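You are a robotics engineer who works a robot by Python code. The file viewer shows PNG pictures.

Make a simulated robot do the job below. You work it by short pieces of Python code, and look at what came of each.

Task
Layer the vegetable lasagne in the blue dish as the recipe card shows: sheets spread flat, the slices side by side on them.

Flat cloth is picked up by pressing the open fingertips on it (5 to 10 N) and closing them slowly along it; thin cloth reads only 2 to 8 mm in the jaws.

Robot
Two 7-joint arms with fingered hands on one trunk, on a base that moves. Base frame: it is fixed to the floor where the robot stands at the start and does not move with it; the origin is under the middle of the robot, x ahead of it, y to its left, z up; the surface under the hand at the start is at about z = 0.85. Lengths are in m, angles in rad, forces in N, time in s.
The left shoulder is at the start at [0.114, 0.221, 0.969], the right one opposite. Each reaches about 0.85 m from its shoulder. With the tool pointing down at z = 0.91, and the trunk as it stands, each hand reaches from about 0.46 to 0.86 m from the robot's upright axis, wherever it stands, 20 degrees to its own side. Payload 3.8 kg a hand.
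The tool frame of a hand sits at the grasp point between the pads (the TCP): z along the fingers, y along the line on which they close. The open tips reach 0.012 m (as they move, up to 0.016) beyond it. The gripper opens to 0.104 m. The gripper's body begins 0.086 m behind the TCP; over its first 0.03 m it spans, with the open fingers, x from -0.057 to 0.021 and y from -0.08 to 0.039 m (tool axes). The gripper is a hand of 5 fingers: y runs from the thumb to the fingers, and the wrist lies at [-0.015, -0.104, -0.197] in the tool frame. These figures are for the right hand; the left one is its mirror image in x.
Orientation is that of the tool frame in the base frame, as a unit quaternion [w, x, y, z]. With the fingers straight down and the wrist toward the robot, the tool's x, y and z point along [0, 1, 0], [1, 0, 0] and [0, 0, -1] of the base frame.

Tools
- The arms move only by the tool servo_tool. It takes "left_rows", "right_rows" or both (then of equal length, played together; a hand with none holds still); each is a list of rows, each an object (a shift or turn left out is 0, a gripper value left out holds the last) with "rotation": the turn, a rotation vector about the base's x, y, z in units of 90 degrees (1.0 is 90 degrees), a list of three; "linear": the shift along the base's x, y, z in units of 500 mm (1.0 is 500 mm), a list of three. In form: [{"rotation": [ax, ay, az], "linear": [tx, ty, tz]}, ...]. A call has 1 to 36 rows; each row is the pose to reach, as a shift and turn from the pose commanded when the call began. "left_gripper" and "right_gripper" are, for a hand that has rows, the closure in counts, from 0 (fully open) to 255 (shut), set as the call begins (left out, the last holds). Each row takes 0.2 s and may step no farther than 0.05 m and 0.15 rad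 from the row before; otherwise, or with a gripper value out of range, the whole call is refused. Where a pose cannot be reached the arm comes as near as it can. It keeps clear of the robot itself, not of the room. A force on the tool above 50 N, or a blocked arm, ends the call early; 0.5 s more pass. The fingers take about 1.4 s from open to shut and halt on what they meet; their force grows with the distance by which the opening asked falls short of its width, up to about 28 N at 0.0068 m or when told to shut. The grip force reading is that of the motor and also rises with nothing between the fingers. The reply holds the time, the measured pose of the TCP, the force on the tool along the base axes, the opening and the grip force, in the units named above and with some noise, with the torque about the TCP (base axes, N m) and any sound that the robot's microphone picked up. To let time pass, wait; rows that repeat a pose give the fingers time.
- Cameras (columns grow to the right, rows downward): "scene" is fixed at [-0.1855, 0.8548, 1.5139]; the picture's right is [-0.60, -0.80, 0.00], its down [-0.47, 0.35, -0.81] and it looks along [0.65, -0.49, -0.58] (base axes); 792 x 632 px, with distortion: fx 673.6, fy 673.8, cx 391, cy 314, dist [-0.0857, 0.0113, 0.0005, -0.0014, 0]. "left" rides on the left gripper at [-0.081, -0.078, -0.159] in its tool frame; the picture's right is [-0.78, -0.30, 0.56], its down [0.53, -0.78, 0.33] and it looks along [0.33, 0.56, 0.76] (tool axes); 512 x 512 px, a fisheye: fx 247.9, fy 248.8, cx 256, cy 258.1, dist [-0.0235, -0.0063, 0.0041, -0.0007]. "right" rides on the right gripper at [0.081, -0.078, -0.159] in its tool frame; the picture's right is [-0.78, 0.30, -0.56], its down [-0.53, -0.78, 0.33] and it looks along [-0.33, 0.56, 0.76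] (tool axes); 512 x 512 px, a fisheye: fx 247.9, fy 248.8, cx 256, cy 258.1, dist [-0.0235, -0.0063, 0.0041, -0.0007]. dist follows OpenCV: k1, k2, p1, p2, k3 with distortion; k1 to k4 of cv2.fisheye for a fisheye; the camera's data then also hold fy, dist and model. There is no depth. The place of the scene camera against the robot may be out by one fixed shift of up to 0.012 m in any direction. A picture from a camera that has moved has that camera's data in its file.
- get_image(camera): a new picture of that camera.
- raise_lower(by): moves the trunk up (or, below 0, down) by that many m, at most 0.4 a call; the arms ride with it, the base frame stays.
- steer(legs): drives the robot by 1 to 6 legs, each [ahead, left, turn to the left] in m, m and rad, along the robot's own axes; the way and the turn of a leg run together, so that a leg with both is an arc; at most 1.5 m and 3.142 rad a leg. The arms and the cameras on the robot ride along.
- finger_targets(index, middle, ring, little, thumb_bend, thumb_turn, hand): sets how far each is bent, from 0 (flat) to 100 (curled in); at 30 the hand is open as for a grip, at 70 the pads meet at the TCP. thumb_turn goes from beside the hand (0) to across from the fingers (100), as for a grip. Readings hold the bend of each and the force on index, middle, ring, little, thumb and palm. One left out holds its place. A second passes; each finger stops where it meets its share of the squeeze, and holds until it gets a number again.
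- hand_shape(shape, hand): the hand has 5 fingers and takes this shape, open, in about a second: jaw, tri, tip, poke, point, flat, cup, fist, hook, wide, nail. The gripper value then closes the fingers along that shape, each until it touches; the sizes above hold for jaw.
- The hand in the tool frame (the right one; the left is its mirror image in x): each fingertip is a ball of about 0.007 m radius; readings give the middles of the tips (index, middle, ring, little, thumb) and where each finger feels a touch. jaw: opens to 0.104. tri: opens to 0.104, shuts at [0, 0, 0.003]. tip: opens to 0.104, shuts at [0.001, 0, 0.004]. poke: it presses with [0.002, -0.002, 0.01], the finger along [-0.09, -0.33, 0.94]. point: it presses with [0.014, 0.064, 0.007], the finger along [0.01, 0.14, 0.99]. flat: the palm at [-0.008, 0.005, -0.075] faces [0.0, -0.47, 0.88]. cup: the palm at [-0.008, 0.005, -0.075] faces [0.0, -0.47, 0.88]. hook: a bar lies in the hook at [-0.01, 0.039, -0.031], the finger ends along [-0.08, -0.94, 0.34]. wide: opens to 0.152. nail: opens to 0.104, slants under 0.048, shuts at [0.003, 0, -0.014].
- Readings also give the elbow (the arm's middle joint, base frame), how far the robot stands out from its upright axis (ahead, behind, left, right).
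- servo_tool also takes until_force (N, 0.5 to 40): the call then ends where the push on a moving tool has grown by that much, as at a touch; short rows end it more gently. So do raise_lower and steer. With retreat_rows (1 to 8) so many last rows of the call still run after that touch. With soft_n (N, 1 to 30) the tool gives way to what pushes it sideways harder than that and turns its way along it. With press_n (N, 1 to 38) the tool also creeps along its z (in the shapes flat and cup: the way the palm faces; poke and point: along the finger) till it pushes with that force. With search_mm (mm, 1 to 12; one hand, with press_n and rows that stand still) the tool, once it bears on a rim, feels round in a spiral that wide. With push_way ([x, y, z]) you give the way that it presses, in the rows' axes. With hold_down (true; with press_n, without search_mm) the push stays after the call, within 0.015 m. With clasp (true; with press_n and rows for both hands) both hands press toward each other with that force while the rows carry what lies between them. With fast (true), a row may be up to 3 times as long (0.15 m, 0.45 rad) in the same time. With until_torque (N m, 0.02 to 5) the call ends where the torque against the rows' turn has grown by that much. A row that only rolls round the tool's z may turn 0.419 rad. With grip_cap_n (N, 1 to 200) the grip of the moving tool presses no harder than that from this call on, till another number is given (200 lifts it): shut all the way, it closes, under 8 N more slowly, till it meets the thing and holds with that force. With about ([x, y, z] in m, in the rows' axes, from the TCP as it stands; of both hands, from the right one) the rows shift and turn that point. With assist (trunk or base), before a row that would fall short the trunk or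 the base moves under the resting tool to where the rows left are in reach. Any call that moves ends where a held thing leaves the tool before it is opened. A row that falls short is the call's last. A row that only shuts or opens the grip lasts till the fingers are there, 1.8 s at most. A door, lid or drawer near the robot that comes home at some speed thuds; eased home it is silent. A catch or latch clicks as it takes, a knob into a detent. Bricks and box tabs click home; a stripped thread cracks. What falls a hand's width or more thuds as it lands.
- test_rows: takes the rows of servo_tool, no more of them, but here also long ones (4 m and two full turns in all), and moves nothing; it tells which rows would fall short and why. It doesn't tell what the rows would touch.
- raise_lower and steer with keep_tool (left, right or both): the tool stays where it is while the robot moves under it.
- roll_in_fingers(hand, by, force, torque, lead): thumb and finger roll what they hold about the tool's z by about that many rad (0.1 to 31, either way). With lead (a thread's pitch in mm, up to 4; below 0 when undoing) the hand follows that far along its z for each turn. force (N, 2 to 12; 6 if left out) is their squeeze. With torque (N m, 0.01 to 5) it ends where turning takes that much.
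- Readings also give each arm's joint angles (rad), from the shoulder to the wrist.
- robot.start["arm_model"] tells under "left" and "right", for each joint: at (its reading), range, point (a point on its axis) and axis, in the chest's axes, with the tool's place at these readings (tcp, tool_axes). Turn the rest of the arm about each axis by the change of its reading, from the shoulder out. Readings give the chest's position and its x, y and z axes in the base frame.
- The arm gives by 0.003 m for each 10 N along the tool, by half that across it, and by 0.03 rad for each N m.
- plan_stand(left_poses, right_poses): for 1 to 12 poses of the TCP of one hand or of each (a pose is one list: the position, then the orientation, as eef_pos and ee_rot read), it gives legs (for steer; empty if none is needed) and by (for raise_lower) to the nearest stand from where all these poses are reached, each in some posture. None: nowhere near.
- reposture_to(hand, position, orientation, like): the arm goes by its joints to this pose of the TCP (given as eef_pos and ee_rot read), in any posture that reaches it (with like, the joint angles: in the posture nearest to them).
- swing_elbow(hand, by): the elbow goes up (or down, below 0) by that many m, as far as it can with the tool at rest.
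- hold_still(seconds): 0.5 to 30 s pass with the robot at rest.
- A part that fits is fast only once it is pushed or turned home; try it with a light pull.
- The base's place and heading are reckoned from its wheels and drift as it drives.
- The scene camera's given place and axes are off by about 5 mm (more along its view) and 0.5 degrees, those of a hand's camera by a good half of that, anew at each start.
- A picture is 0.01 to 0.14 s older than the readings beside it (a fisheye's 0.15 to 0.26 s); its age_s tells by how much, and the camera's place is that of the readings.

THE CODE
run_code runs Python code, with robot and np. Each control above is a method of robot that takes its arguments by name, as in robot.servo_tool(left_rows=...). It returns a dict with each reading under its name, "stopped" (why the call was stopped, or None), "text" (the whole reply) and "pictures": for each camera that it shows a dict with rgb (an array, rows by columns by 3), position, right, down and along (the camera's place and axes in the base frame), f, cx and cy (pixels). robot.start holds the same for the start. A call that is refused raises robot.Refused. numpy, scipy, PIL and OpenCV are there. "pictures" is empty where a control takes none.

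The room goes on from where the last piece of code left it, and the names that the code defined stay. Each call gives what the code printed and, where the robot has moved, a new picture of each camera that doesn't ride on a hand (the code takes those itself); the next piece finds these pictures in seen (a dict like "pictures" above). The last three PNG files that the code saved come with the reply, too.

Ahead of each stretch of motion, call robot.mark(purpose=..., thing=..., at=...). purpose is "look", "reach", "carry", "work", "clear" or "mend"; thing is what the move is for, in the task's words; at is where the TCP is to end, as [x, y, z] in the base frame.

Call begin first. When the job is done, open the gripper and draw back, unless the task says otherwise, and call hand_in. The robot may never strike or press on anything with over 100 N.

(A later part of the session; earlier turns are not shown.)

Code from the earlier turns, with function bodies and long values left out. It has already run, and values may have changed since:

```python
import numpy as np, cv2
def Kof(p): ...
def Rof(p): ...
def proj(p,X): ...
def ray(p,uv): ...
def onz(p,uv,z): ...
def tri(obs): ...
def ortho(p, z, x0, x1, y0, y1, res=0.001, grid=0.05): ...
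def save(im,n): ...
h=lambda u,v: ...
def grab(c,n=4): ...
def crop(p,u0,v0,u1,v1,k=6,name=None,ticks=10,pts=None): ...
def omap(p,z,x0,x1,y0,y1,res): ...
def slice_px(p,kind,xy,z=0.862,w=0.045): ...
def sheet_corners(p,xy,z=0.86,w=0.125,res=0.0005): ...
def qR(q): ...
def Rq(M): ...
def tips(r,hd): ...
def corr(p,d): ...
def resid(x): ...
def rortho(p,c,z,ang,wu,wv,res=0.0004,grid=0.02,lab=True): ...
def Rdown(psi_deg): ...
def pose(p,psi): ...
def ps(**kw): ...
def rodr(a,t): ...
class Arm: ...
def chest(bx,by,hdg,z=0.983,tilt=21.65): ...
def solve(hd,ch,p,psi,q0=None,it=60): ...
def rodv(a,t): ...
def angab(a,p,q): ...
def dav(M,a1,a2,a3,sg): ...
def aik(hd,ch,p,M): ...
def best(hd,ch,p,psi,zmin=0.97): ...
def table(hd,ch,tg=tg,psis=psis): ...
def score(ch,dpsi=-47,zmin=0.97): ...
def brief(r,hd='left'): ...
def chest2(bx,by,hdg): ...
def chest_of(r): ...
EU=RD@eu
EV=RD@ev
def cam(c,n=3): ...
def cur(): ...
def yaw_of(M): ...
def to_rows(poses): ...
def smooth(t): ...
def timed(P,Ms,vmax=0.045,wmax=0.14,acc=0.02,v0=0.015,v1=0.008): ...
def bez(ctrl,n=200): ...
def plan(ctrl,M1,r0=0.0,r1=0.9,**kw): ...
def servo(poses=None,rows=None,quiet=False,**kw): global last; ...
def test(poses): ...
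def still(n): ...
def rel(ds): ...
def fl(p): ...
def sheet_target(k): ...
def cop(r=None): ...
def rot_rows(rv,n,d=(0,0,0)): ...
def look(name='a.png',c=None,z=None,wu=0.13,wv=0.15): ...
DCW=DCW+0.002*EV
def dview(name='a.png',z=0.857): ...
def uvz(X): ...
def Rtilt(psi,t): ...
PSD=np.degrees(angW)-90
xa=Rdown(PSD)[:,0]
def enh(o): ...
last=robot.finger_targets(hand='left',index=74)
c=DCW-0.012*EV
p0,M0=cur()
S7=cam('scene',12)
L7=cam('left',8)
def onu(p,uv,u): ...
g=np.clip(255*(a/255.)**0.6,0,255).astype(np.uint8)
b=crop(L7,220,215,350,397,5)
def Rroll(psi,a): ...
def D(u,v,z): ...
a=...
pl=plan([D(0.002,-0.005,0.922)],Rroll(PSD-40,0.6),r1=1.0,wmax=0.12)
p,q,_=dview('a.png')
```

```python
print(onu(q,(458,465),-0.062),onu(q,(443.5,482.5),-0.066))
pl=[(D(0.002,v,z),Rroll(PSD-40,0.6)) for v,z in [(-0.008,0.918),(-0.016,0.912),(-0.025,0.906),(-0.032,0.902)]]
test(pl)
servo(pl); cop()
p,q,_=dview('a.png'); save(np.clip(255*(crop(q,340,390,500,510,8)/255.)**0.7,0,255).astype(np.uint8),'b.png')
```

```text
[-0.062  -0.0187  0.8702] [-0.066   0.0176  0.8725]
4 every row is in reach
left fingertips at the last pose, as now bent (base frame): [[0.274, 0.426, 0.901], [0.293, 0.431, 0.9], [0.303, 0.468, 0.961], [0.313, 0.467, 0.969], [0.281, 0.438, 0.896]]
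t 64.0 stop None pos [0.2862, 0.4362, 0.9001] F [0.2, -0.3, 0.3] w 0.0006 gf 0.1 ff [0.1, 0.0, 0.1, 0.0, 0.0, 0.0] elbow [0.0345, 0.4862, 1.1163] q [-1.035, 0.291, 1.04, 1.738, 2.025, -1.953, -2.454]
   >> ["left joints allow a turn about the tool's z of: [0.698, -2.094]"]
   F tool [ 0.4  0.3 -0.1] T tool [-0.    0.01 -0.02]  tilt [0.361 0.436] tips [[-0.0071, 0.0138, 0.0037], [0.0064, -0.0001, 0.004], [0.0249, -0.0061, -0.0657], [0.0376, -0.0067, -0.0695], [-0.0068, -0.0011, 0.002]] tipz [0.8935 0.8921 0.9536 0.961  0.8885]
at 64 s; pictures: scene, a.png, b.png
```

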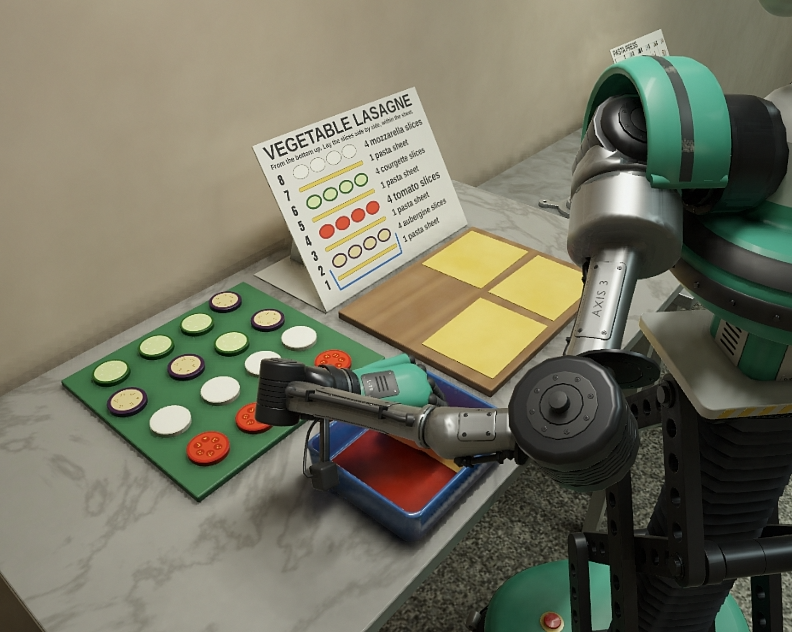

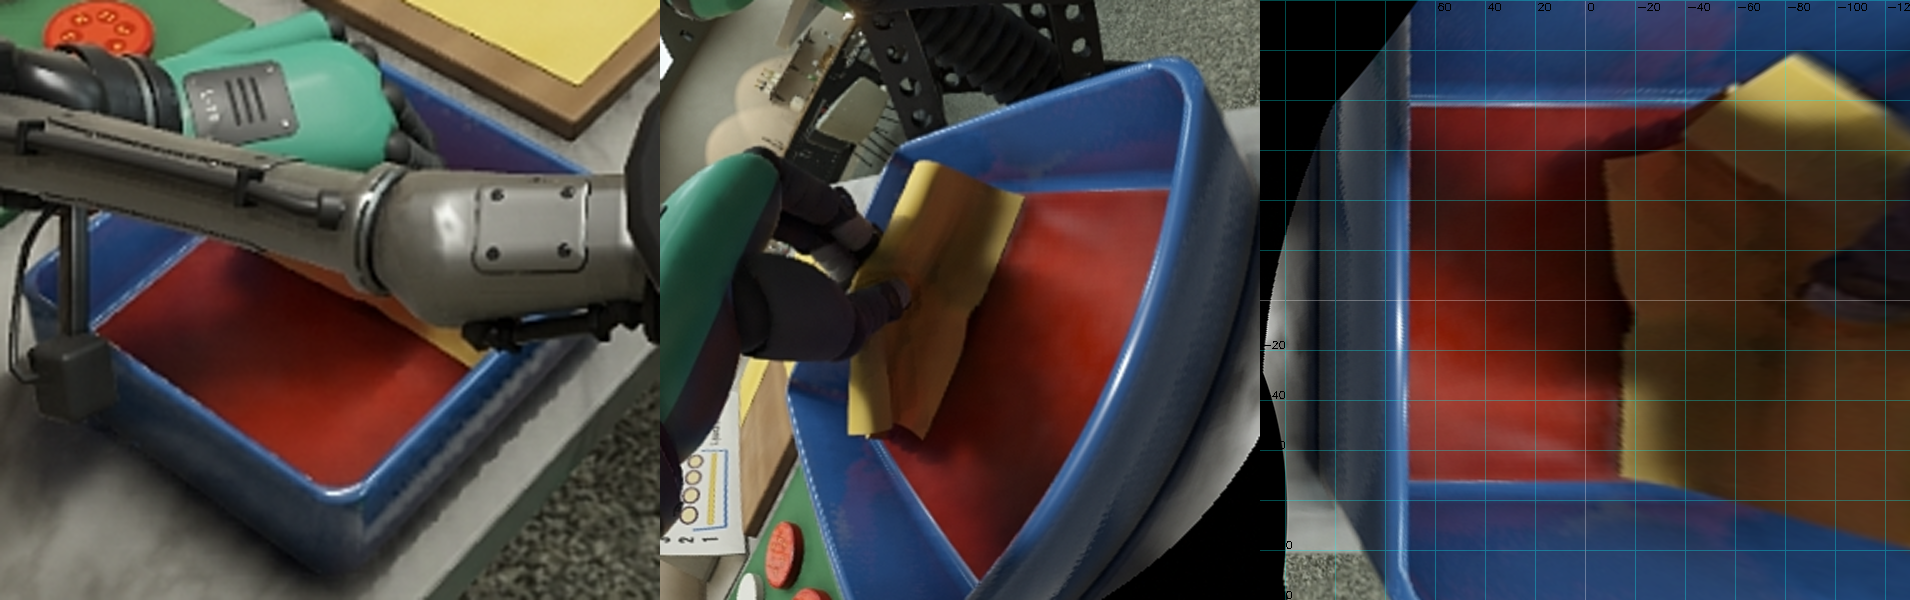

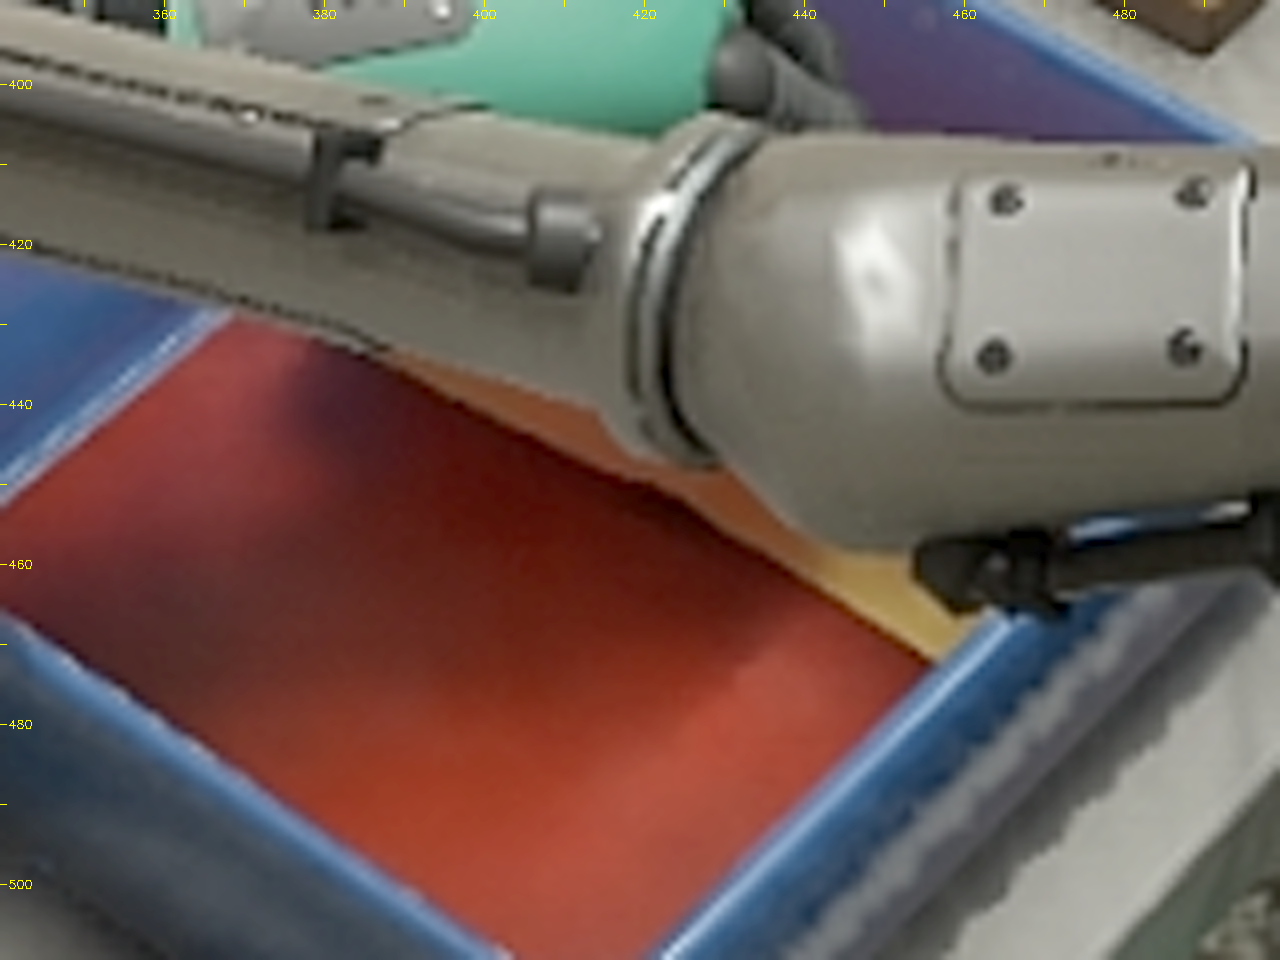

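```python
pl=[(D(0.005,v,z),Rroll(PSD-40,a)) for v,z,a in [(-0.030,0.897,0.6),(-0.022,0.893,0.6),(-0.013,0.890,0.58),(-0.005,0.886,0.5),(0.002,0.883,0.38),(0.006,0.881,0.25),(0.008,0.880,0.13),(0.009,0.879,0.08)]]
test(pl)
servo(pl); cop()
p,q,_=dview('a.png'); save(np.clip(255*(crop(q,340,390,500,510,8)/255.)**0.7,0,255).astype(np.uint8),'b.png')
```

```text
8 every row is in reach
left fingertips at the last pose, as now bent (base frame): [[0.268, 0.467, 0.876], [0.287, 0.473, 0.876], [0.305, 0.476, 0.945], [0.315, 0.471, 0.951], [0.275, 0.481, 0.877]]
t 66.0 stop None pos [0.282, 0.4766, 0.8797] F [0.6, -0.5, 0.3] w 0.0003 gf 0.0 ff [0.0, 0.1, 0.0, 0.0, 0.0, 0.0] elbow [0.0275, 0.4934, 1.1381] q [-1.119, 0.284, 1.075, 1.963, 1.646, -1.812, -2.234]
   >> ["left joints allow a turn about the tool's z of: [1.047, -1.571]"]
   F tool [ 0.8  0.2 -0.2] T tool [ 0.   -0.02 -0.03]  tilt [0.059 0.064] tips [[-0.0071, 0.0138, 0.0037], [0.0076, -0.0007, 0.0032], [0.0249, -0.0061, -0.0657], [0.0376, -0.0067, -0.0695], [-0.0068, -0.0017, 0.0014]] tipz [0.8695 0.8699 0.9392 0.9437 0.8708]
at 66 s; pictures: scene, a.png, b.png
```

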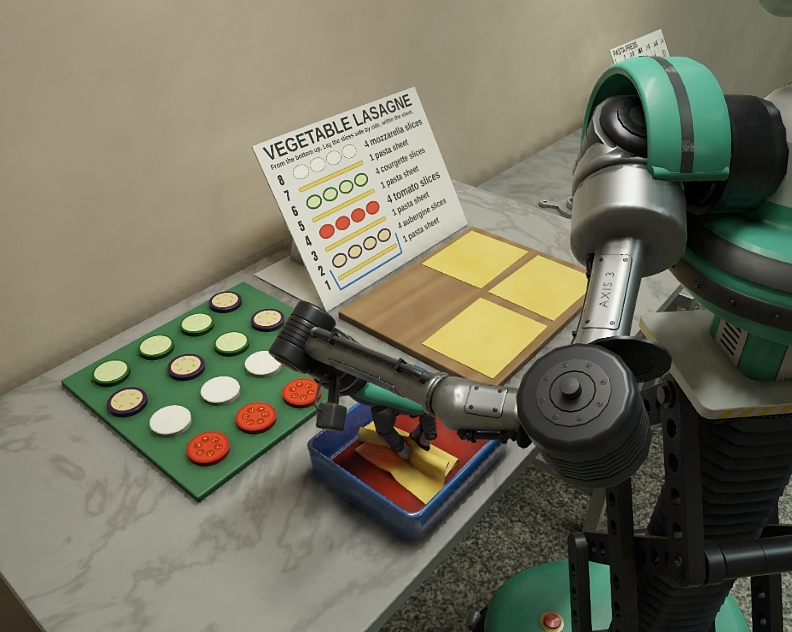

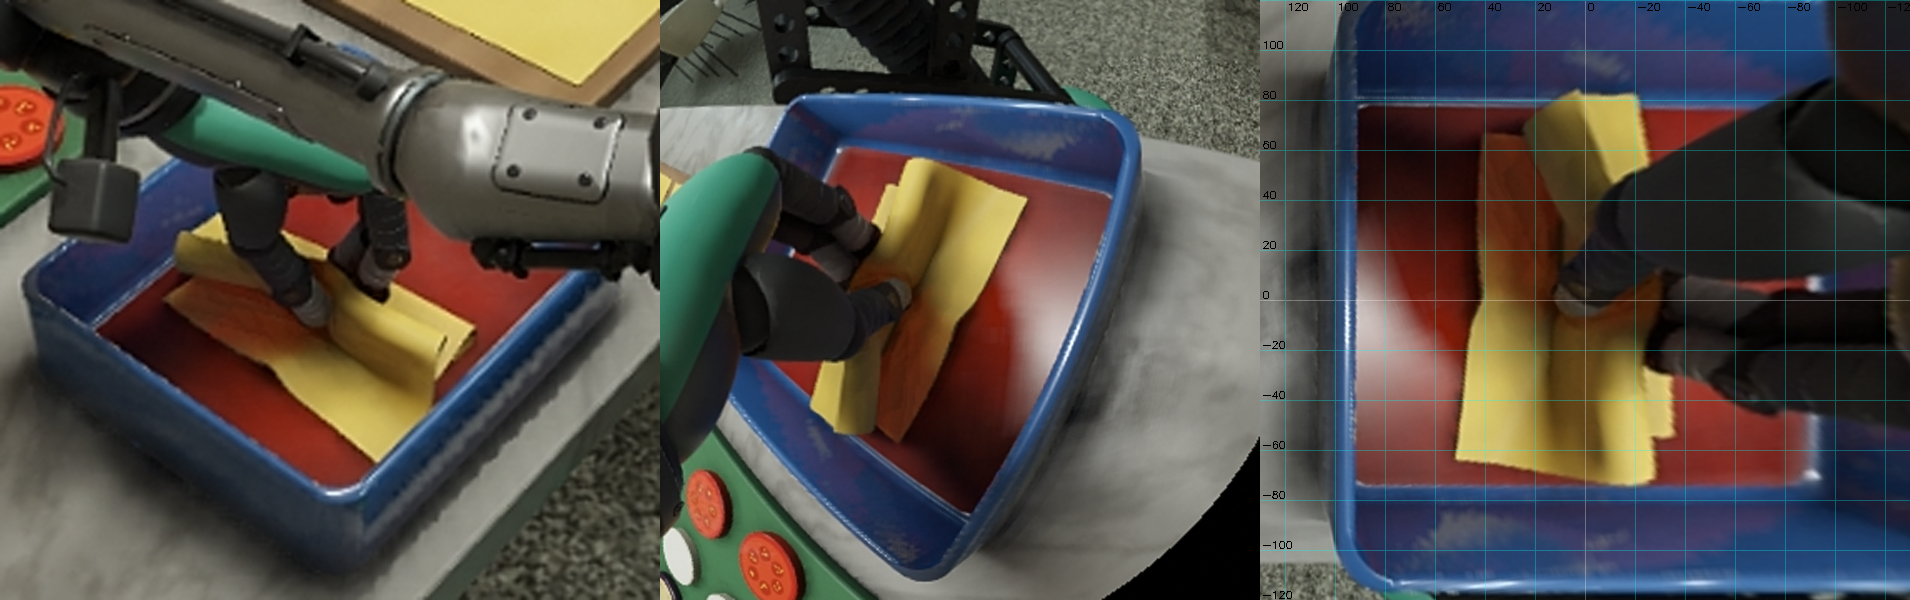

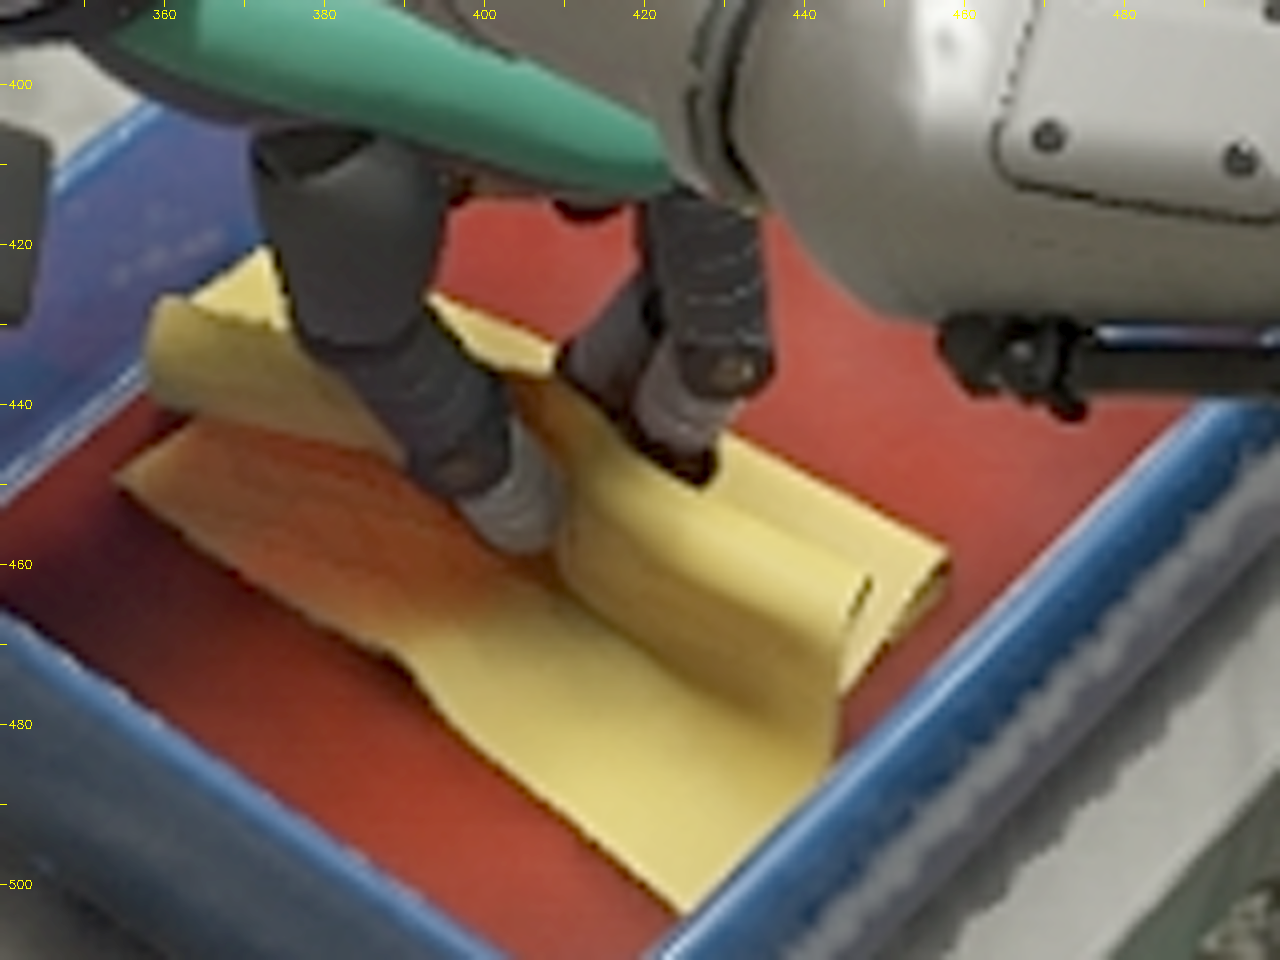

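```python
print(uvz(onz(q,[(457.5,458.5),(372,421)],0.866)),uvz(onz(q,[(425,504),(354,449.5)],0.859)))
p0,M0=cur()
pl=plan([D(0.003,0.018,0.883),D(0.002,0.021,0.882)],Rtilt(PSD-3,-0.12),r1=1.0,wmax=0.145,v0=0.03,v1=0.02)
test(pl)
servo(pl,left_gripper=140); cop(); print(uvz(tips(last,'left')))
p,q,_=dview('a.png'); save(np.clip(255*(crop(q,340,390,500,510,8)/255.)**0.7,0,255).astype(np.uint8),'b.png')
```

```text
[[-0.053  -0.0305  0.866 ]
 [ 0.0768 -0.0109  0.866 ]] [[-0.0625  0.0495  0.859 ]
 [ 0.0645  0.0391  0.859 ]]
6 every row is in reach
left fingertips at the last pose, as now bent (base frame): [[0.269, 0.474, 0.876], [0.282, 0.49, 0.878], [0.299, 0.49, 0.947], [0.311, 0.492, 0.952], [0.266, 0.489, 0.88]]
t 67.5 stop None pos [0.2725, 0.4889, 0.882] F [-0.2, 0.0, 0.6] w 0.0465 gf 0.0 ff [0.0, 0.0, 0.0, 0.0, 0.1, 0.0] elbow [-0.0241, 0.4342, 1.1198] q [-1.056, 0.01, 1.197, 2.114, 1.497, -1.635, -1.744]
   >> ["left joints allow a turn about the tool's z of: [1.571, -0.698]"]
   F tool [-0.2 -0.1 -0.6] T tool [-0.03  0.01  0.04]  tilt [-0.008 -0.119] tips [[-0.0099, 0.0305, 0.0041], [0.0077, 0.0302, 0.0041], [0.0257, -0.0065, -0.0549], [0.0362, -0.008, -0.0616], [0.0, -0.0322, 0.0027]] tipz [0.8674 0.8673 0.9301 0.9368 0.8761]
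[[-0.0116 -0.0067  0.8744]
 [ 0.006  -0.0074  0.8743]
 [ 0.0261  0.021   0.9371]
 [ 0.0367  0.0211  0.9438]
 [ 0.0018  0.0547  0.8831]]
at 68 s; pictures: scene, a.png, b.png
```

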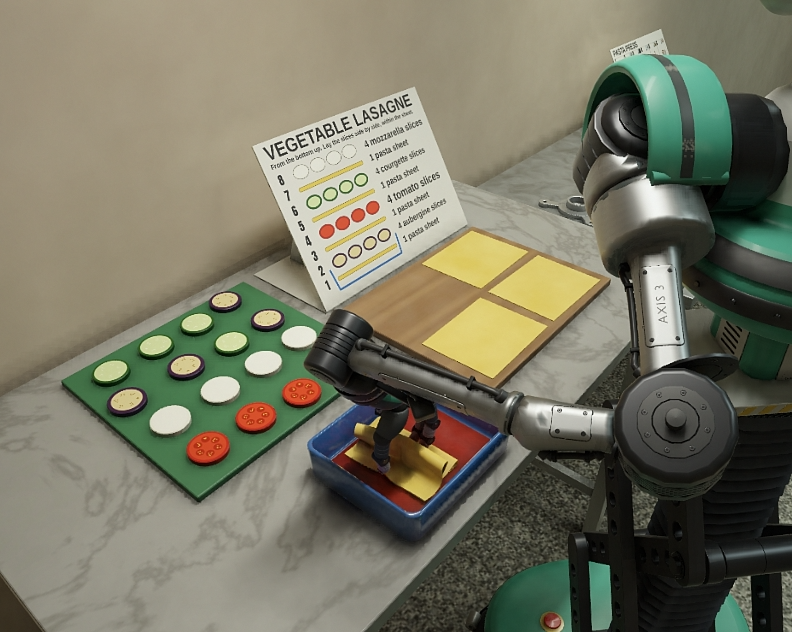

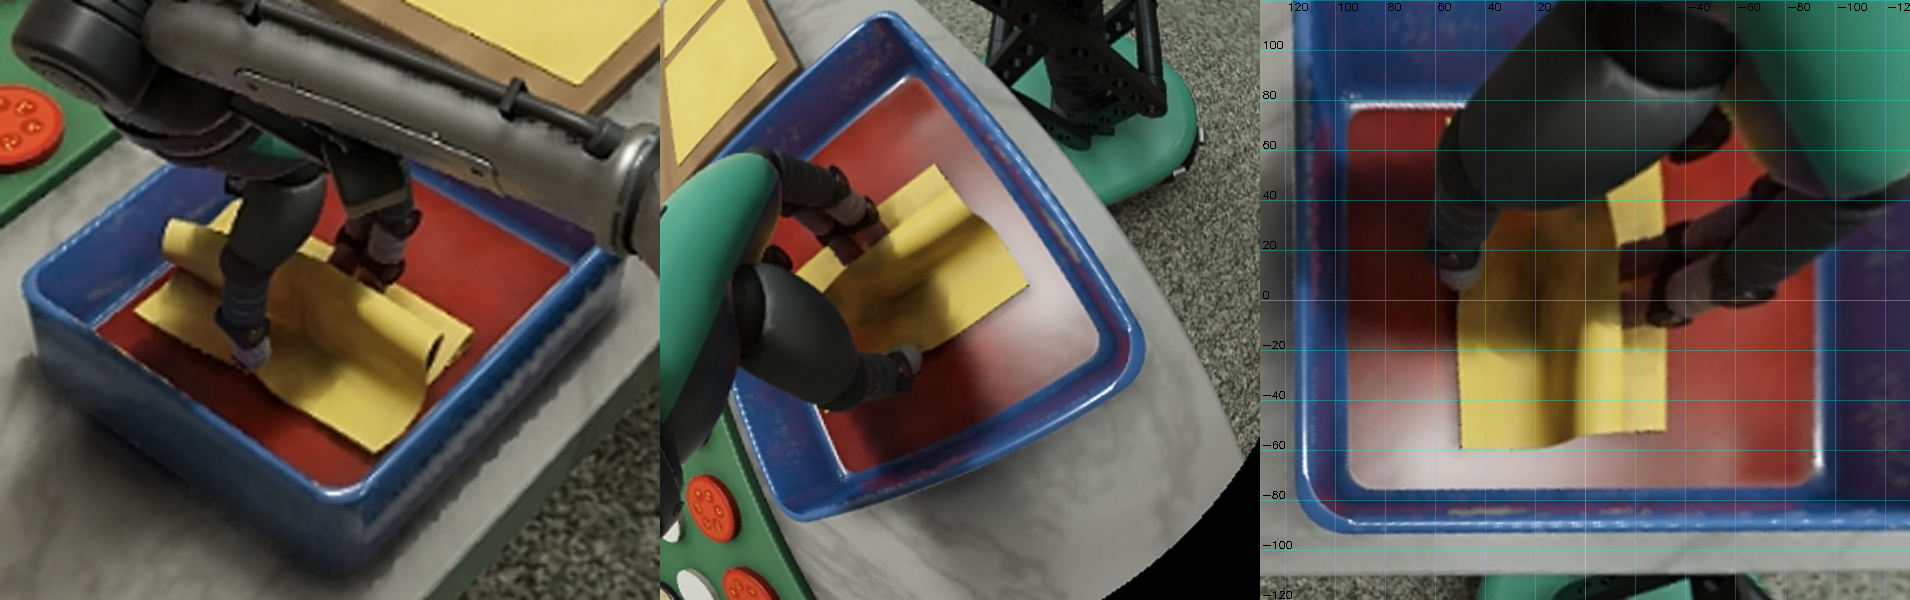

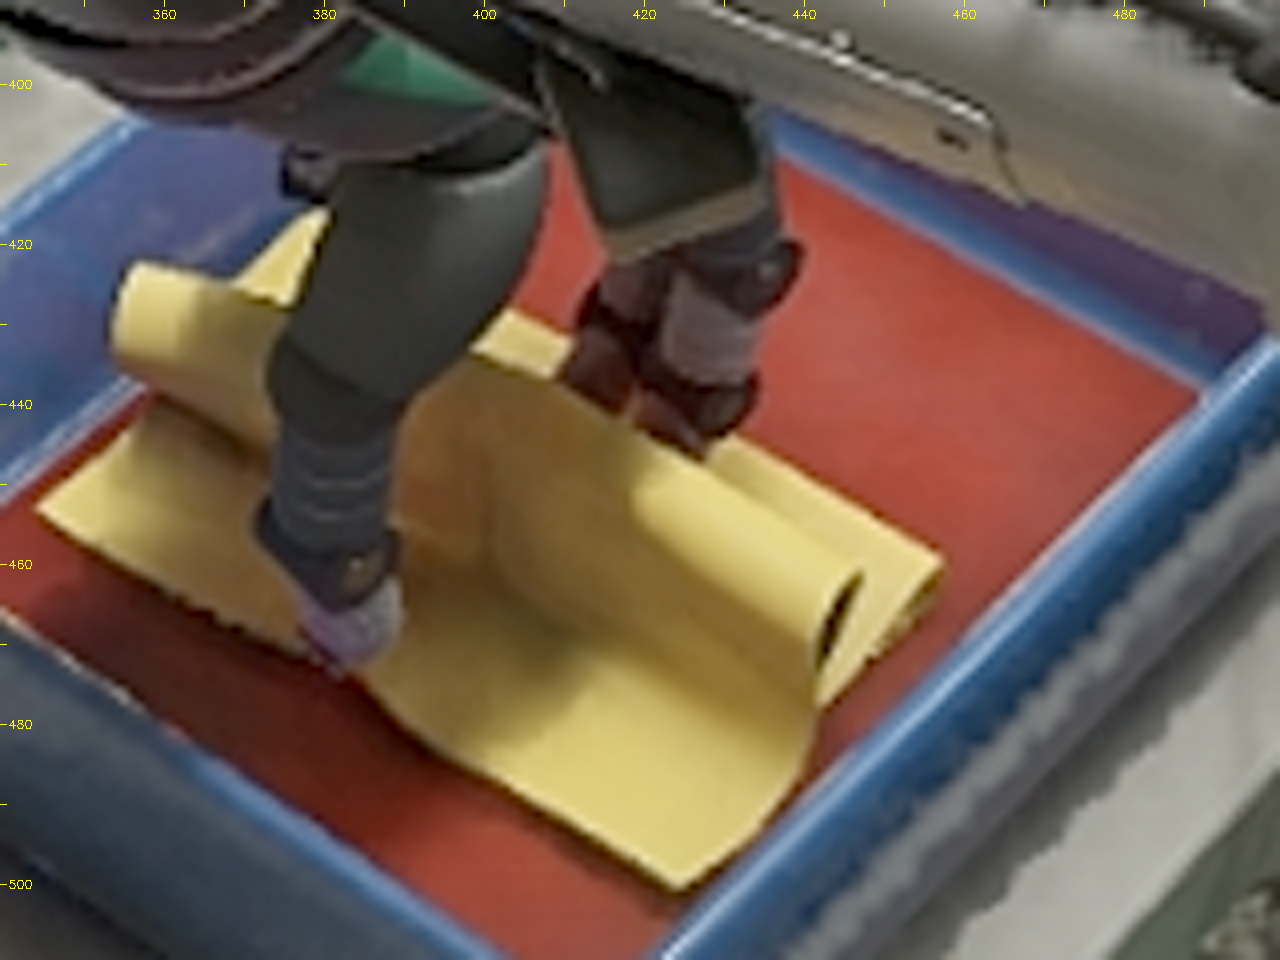

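```python
qa=cam('scene',6)
last=robot.hold_still(seconds=4); brief(last)
qb=cam('scene',6)
gam=lambda im:np.clip(255*(im/255.)**0.7,0,255).astype(np.uint8)
save(np.hstack([gam(crop(qa,340,410,470,510,7)),gam(crop(qb,340,410,470,510,7))]),'a.png')
save(gam(crop(qb,425,445,470,490,22)),'b.png')
```

```text
t 71.5 stop None pos [0.2726, 0.489, 0.882] F [-0.6, 0.0, 0.3] w 0.0465 gf 0.1 ff [0.0, 0.0, 0.0, 0.0, 0.0, 0.0] elbow [-0.0225, 0.4339, 1.1189] q [-1.056, 0.01, 1.197, 2.114, 1.497, -1.635, -1.745]
at 72 s; pictures: scene, a.png, b.png
```

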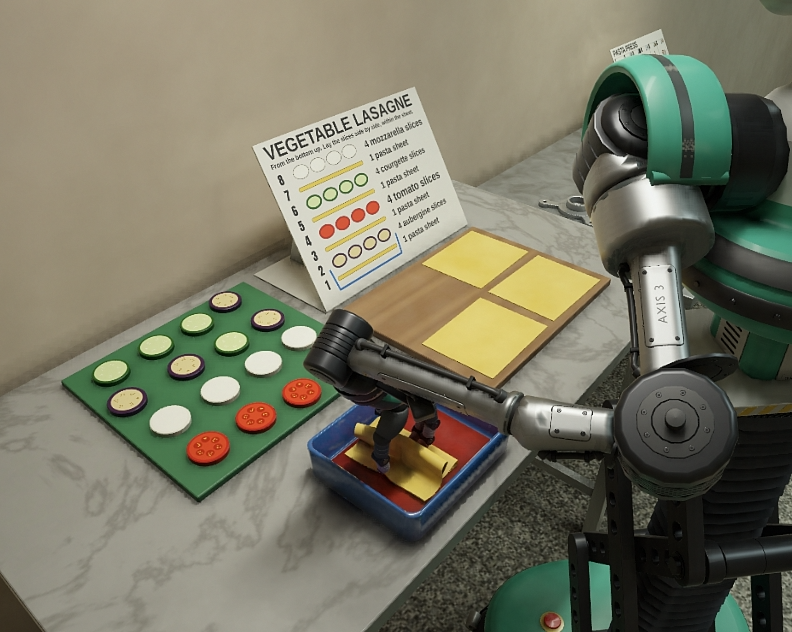

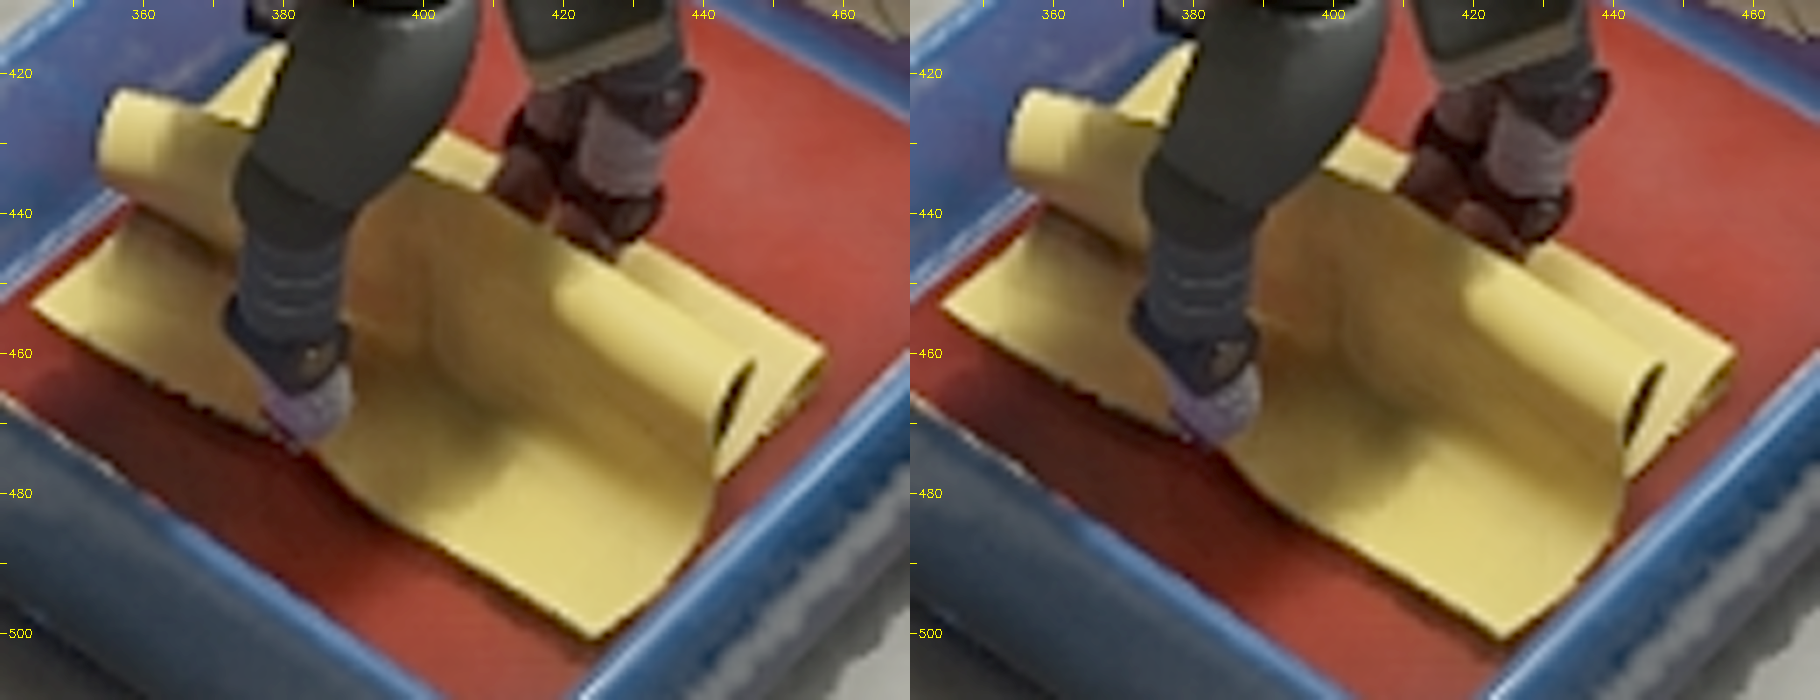

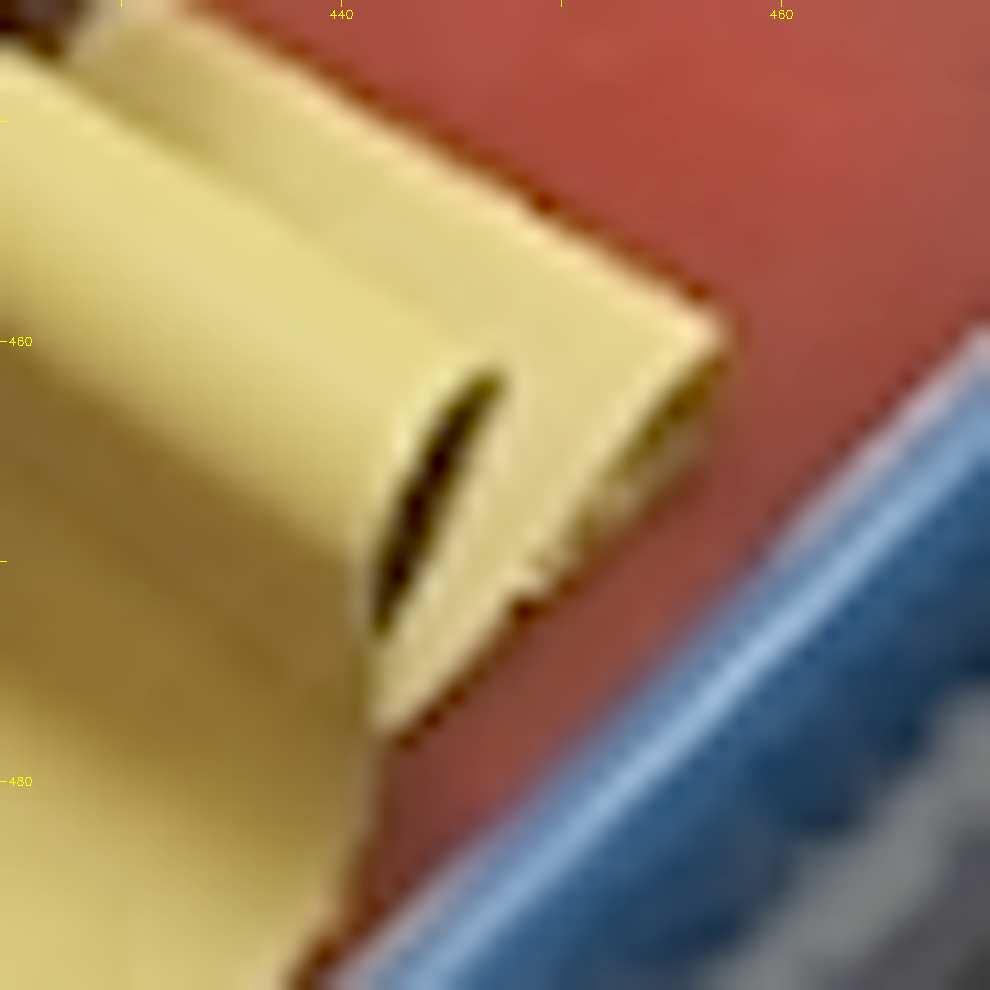

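```python
servo(rows=rel([[0,0,-0.005]-0.002*EV]+[[0,0,-0.008]-0.003*EV]*2),press_n=2.5,push_way=[0,0,-1]); cop(); print(last.get('left_mean force'))
d=-EV*0.05
servo(rows=rel([d*f for f in (0.12,0.3,0.5,0.7,0.88,1,1)]),press_n=2.5,push_way=[0,0,-1],left_gripper=110); cop()
p,q,_=dview('a.png');print(uvz(tips(last,'left')))
```

```text
t 72.3 stop None pos [0.2749, 0.4855, 0.8722] F [-0.4, 0.7, 3.0] w 0.0463 gf 0.1 ff [0.0, 0.1, 0.0, 0.0, 0.0, 0.0] elbow [-0.02, 0.4348, 1.1156] q [-1.045, 0.009, 1.173, 2.103, 1.477, -1.62, -1.754]
   >> ["left joints allow a turn about the tool's z of: [1.745, -0.698]"]
   F tool [-0.3 -1.1 -2.9] T tool [-0.09 -0.04 -0.01] cop y 0.030 x -0.012 tilt [-0.008 -0.119] tips [[-0.0093, 0.0302, 0.0043], [0.0088, 0.0305, 0.0043], [0.0257, -0.0065, -0.0549], [0.0362, -0.008, -0.0616], [0.0, -0.0322, 0.0027]] tipz [0.8574 0.8572 0.9203 0.927  0.8663]
None
t 74.3 stop None pos [0.2869, 0.4365, 0.8736] F [-1.3, 0.5, 2.8] w 0.0595 gf 0.1 ff [0.0, 0.1, 0.1, 0.0, 0.0, 0.0] elbow [-0.0252, 0.4203, 1.1072] q [-1.026, -0.03, 1.094, 2.239, 1.408, -1.587, -1.639]
   >> ["left joints allow a turn about the tool's z of: [2.094, -0.524]"]
   F tool [-1.2 -1.  -2.7] T tool [-0.08 -0.03 -0.01] cop y 0.028 x -0.013 tilt [-0.006 -0.117] tips [[-0.0089, 0.0367, 0.004], [0.0092, 0.0361, 0.004], [0.0257, -0.0065, -0.0549], [0.0362, -0.008, -0.0616], [0.0007, -0.0383, 0.0029]] tipz [0.8584 0.8584 0.9217 0.9285 0.8682]
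[[-0.0085 -0.0672  0.8654]
 [ 0.0096 -0.0677  0.8654]
 [ 0.0285 -0.0332  0.9287]
 [ 0.039  -0.0331  0.9355]
 [ 0.0053  0.0065  0.8752]]
at 74 s; pictures: scene, a.png
```

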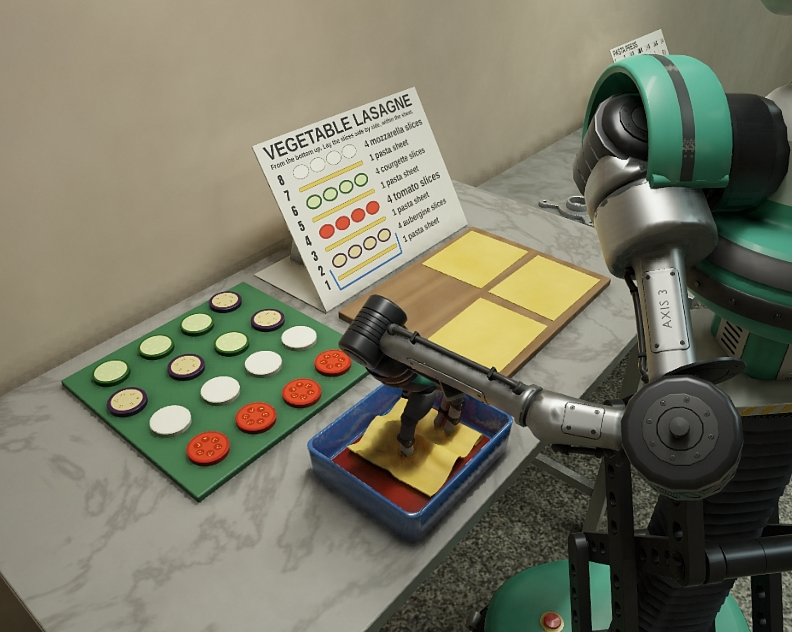

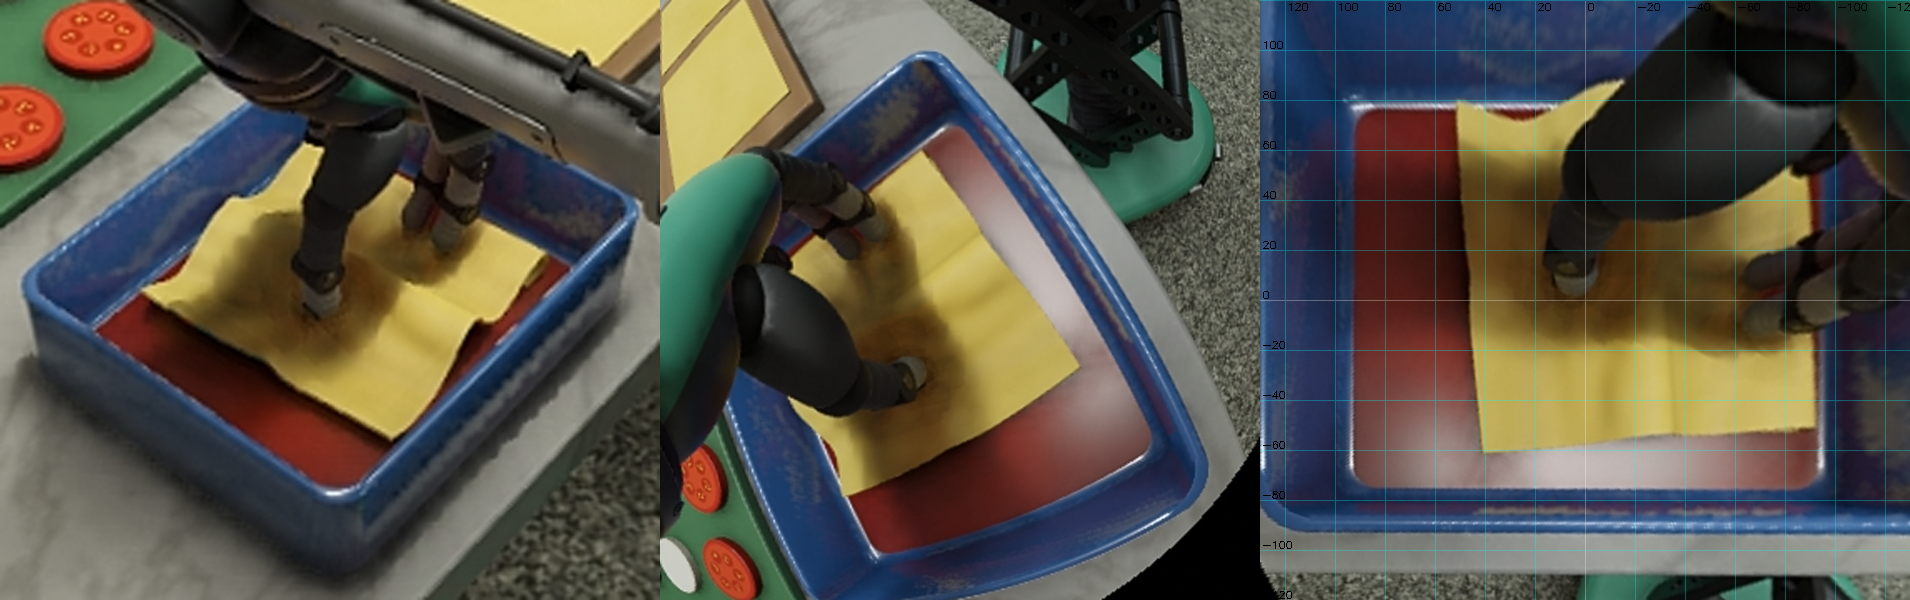

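```python
p0,M0=cur()
servo([(p0+[0,0,0.01]+0.003*EV,Rtilt(PSD,-0.09)),(D(0.005,-0.015,0.89),Rtilt(PSD+2,-0.02)),(D(0.006,-0.006,0.892),Rtilt(PSD+2,0.02))],quiet=True)
last=robot.hand_shape(shape='jaw',hand='left')
servo([(D(0.006,-0.006,z),Rtilt(PSD+2,0.02)) for z in (0.891,0.888,0.882,0.877)],left_gripper=122); cop()
servo(rows=rel([[0,0,-0.005]]+[[0,0,-0.008]]*3),press_n=7); cop(); print(last.get('left_mean force'))
dview('a.png'); print(uvz(tips(last,'left')))
```

```text
>> ["left joints allow a turn about the tool's z of: [1.745, -0.698]"]
t 77.8 stop None pos [0.285, 0.4636, 0.8774] F [0.2, -0.7, 0.3] w 0.0546 gf 0.0 ff [0.1, 0.0, 0.0, 0.1, 0.0, 0.0] elbow [-0.0234, 0.4273, 1.1115] q [-1.028, -0.014, 1.18, 2.08, 1.607, -1.597, -1.714]
   >> ["left joints allow a turn about the tool's z of: [2.094, -0.524]"]
   F tool [ 0.   0.7 -0.3] T tool [ 0.02 -0.03 -0.02]  tilt [0.003 0.023] tips [[-0.0069, 0.0341, 0.0038], [0.0106, 0.0333, 0.0033], [0.0272, 0.0346, 0.0004], [0.0425, 0.0371, -0.0127], [-0.0003, -0.0352, 0.0029]] tipz [0.8674 0.8679 0.8709 0.8841 0.8667]
t 79.1 stop None pos [0.2845, 0.4632, 0.869] F [-1.1, 0.0, 7.7] w 0.0546 gf 0.1 ff [0.1, 0.0, 0.1, 0.0, 0.0, 0.0] elbow [-0.0219, 0.4237, 1.1085] q [-1.021, -0.014, 1.161, 2.068, 1.583, -1.581, -1.726]
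   >> ["left joints allow a turn about the tool's z of: [2.094, -0.524]"]
   F tool [-1.  -0.2 -7.7] T tool [0.27 0.01 0.04] cop y -0.035 x 0.001 tilt [0.006 0.013] tips [[-0.0069, 0.0341, 0.0038], [0.0106, 0.0333, 0.0033], [0.0272, 0.0346, 0.0004], [0.0425, 0.0371, -0.0127], [-0.0001, -0.0359, 0.0022]] tipz [0.8586 0.8592 0.8622 0.8754 0.8593]
[-0.21, 0.24, 9.64]
[[ 4.000e-04 -3.960e-02  8.656e-01]
 [ 1.790e-02 -3.820e-02  8.662e-01]
 [ 3.450e-02 -3.880e-02  8.692e-01]
 [ 4.980e-02 -4.050e-02  8.824e-01]
 [ 4.600e-03  3.060e-02  8.663e-01]]
at 79 s; pictures: scene, a.png
```

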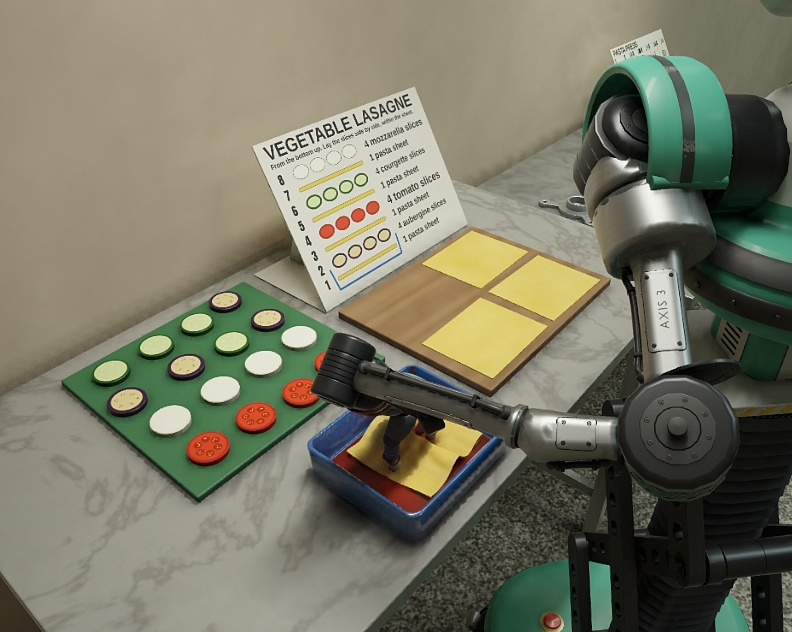

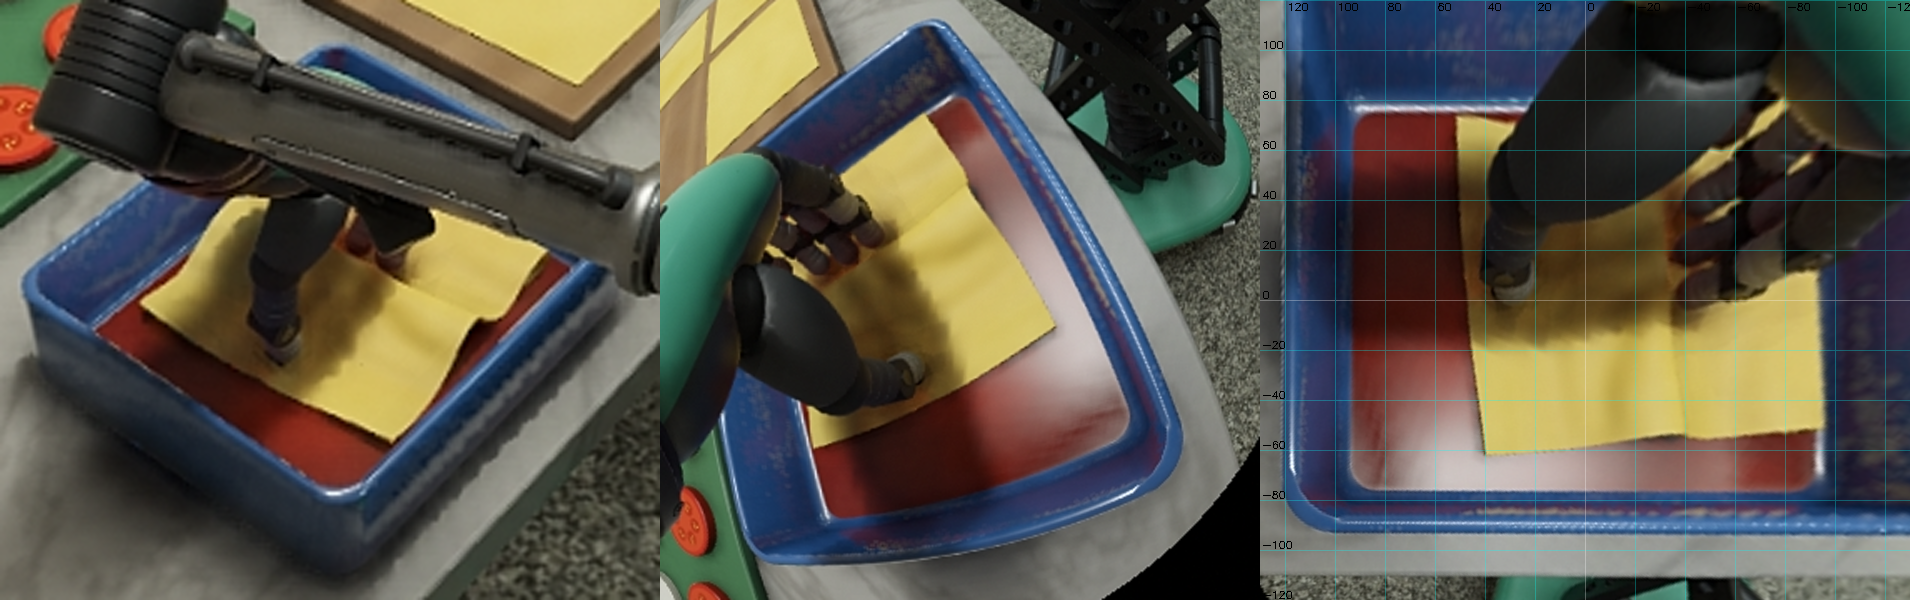

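```python
servo(rows=rot_rows(0.02*xa,2),press_n=6); cop()
servo(rows=still(6),press_n=5,left_gripper=255,grip_cap_n=12); cop()
dview('a.png'); print(uvz(tips(last,'left')))
```

```text
t 79.8 stop None pos [0.2846, 0.4633, 0.8692] F [-0.4, 0.0, 6.9] w 0.0552 gf 0.1 ff [0.0, 0.0, 0.0, 0.1, 0.0, 0.1] elbow [-0.0199, 0.4243, 1.1086] q [-1.023, -0.012, 1.157, 2.075, 1.573, -1.58, -1.717]
   >> ["left joints allow a turn about the tool's z of: [2.094, -0.524]"]
   F tool [-0.4 -0.1 -6.9] T tool [ 0.14 -0.02 -0.03] cop y -0.020 x -0.004 tilt [0.004 0.003] tips [[-0.0069, 0.0341, 0.0038], [0.0114, 0.0346, 0.0044], [0.0272, 0.0346, 0.0004], [0.0425, 0.0371, -0.0127], [0.0003, -0.036, 0.0028]] tipz [0.8585 0.8579 0.862  0.8752 0.8593]
t 81.6 stop None pos [0.2843, 0.4629, 0.8695] F [0.0, 0.2, 6.7] w 0.0118 gf 0.1 ff [0.1, 0.0, 0.0, 0.0, 0.0, 0.0] elbow [-0.0202, 0.4242, 1.1063] q [-1.023, -0.014, 1.159, 2.077, 1.576, -1.581, -1.717]
   >> ["left joints allow a turn about the tool's z of: [2.094, -0.524]"]
   F tool [ 0.1 -0.2 -6.7] T tool [ 0.06 -0.02 -0.03] cop y -0.008 x -0.002 tilt [0.003 0.004] tips [[-0.0059, 0.0125, 0.0034], [0.0113, 0.0105, 0.0039], [0.0274, 0.0093, 0.0014], [0.0433, 0.0126, -0.0124], [0.0, -0.0182, 0.0026]] tipz [0.8591 0.8587 0.8612 0.8751 0.8598]
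[[ 3.000e-04 -1.820e-02  8.661e-01]
 [ 1.750e-02 -1.560e-02  8.657e-01]
 [ 3.350e-02 -1.380e-02  8.682e-01]
 [ 4.950e-02 -1.640e-02  8.821e-01]
 [ 5.100e-03  1.270e-02  8.668e-01]]
at 82 s; pictures: scene, a.png
```

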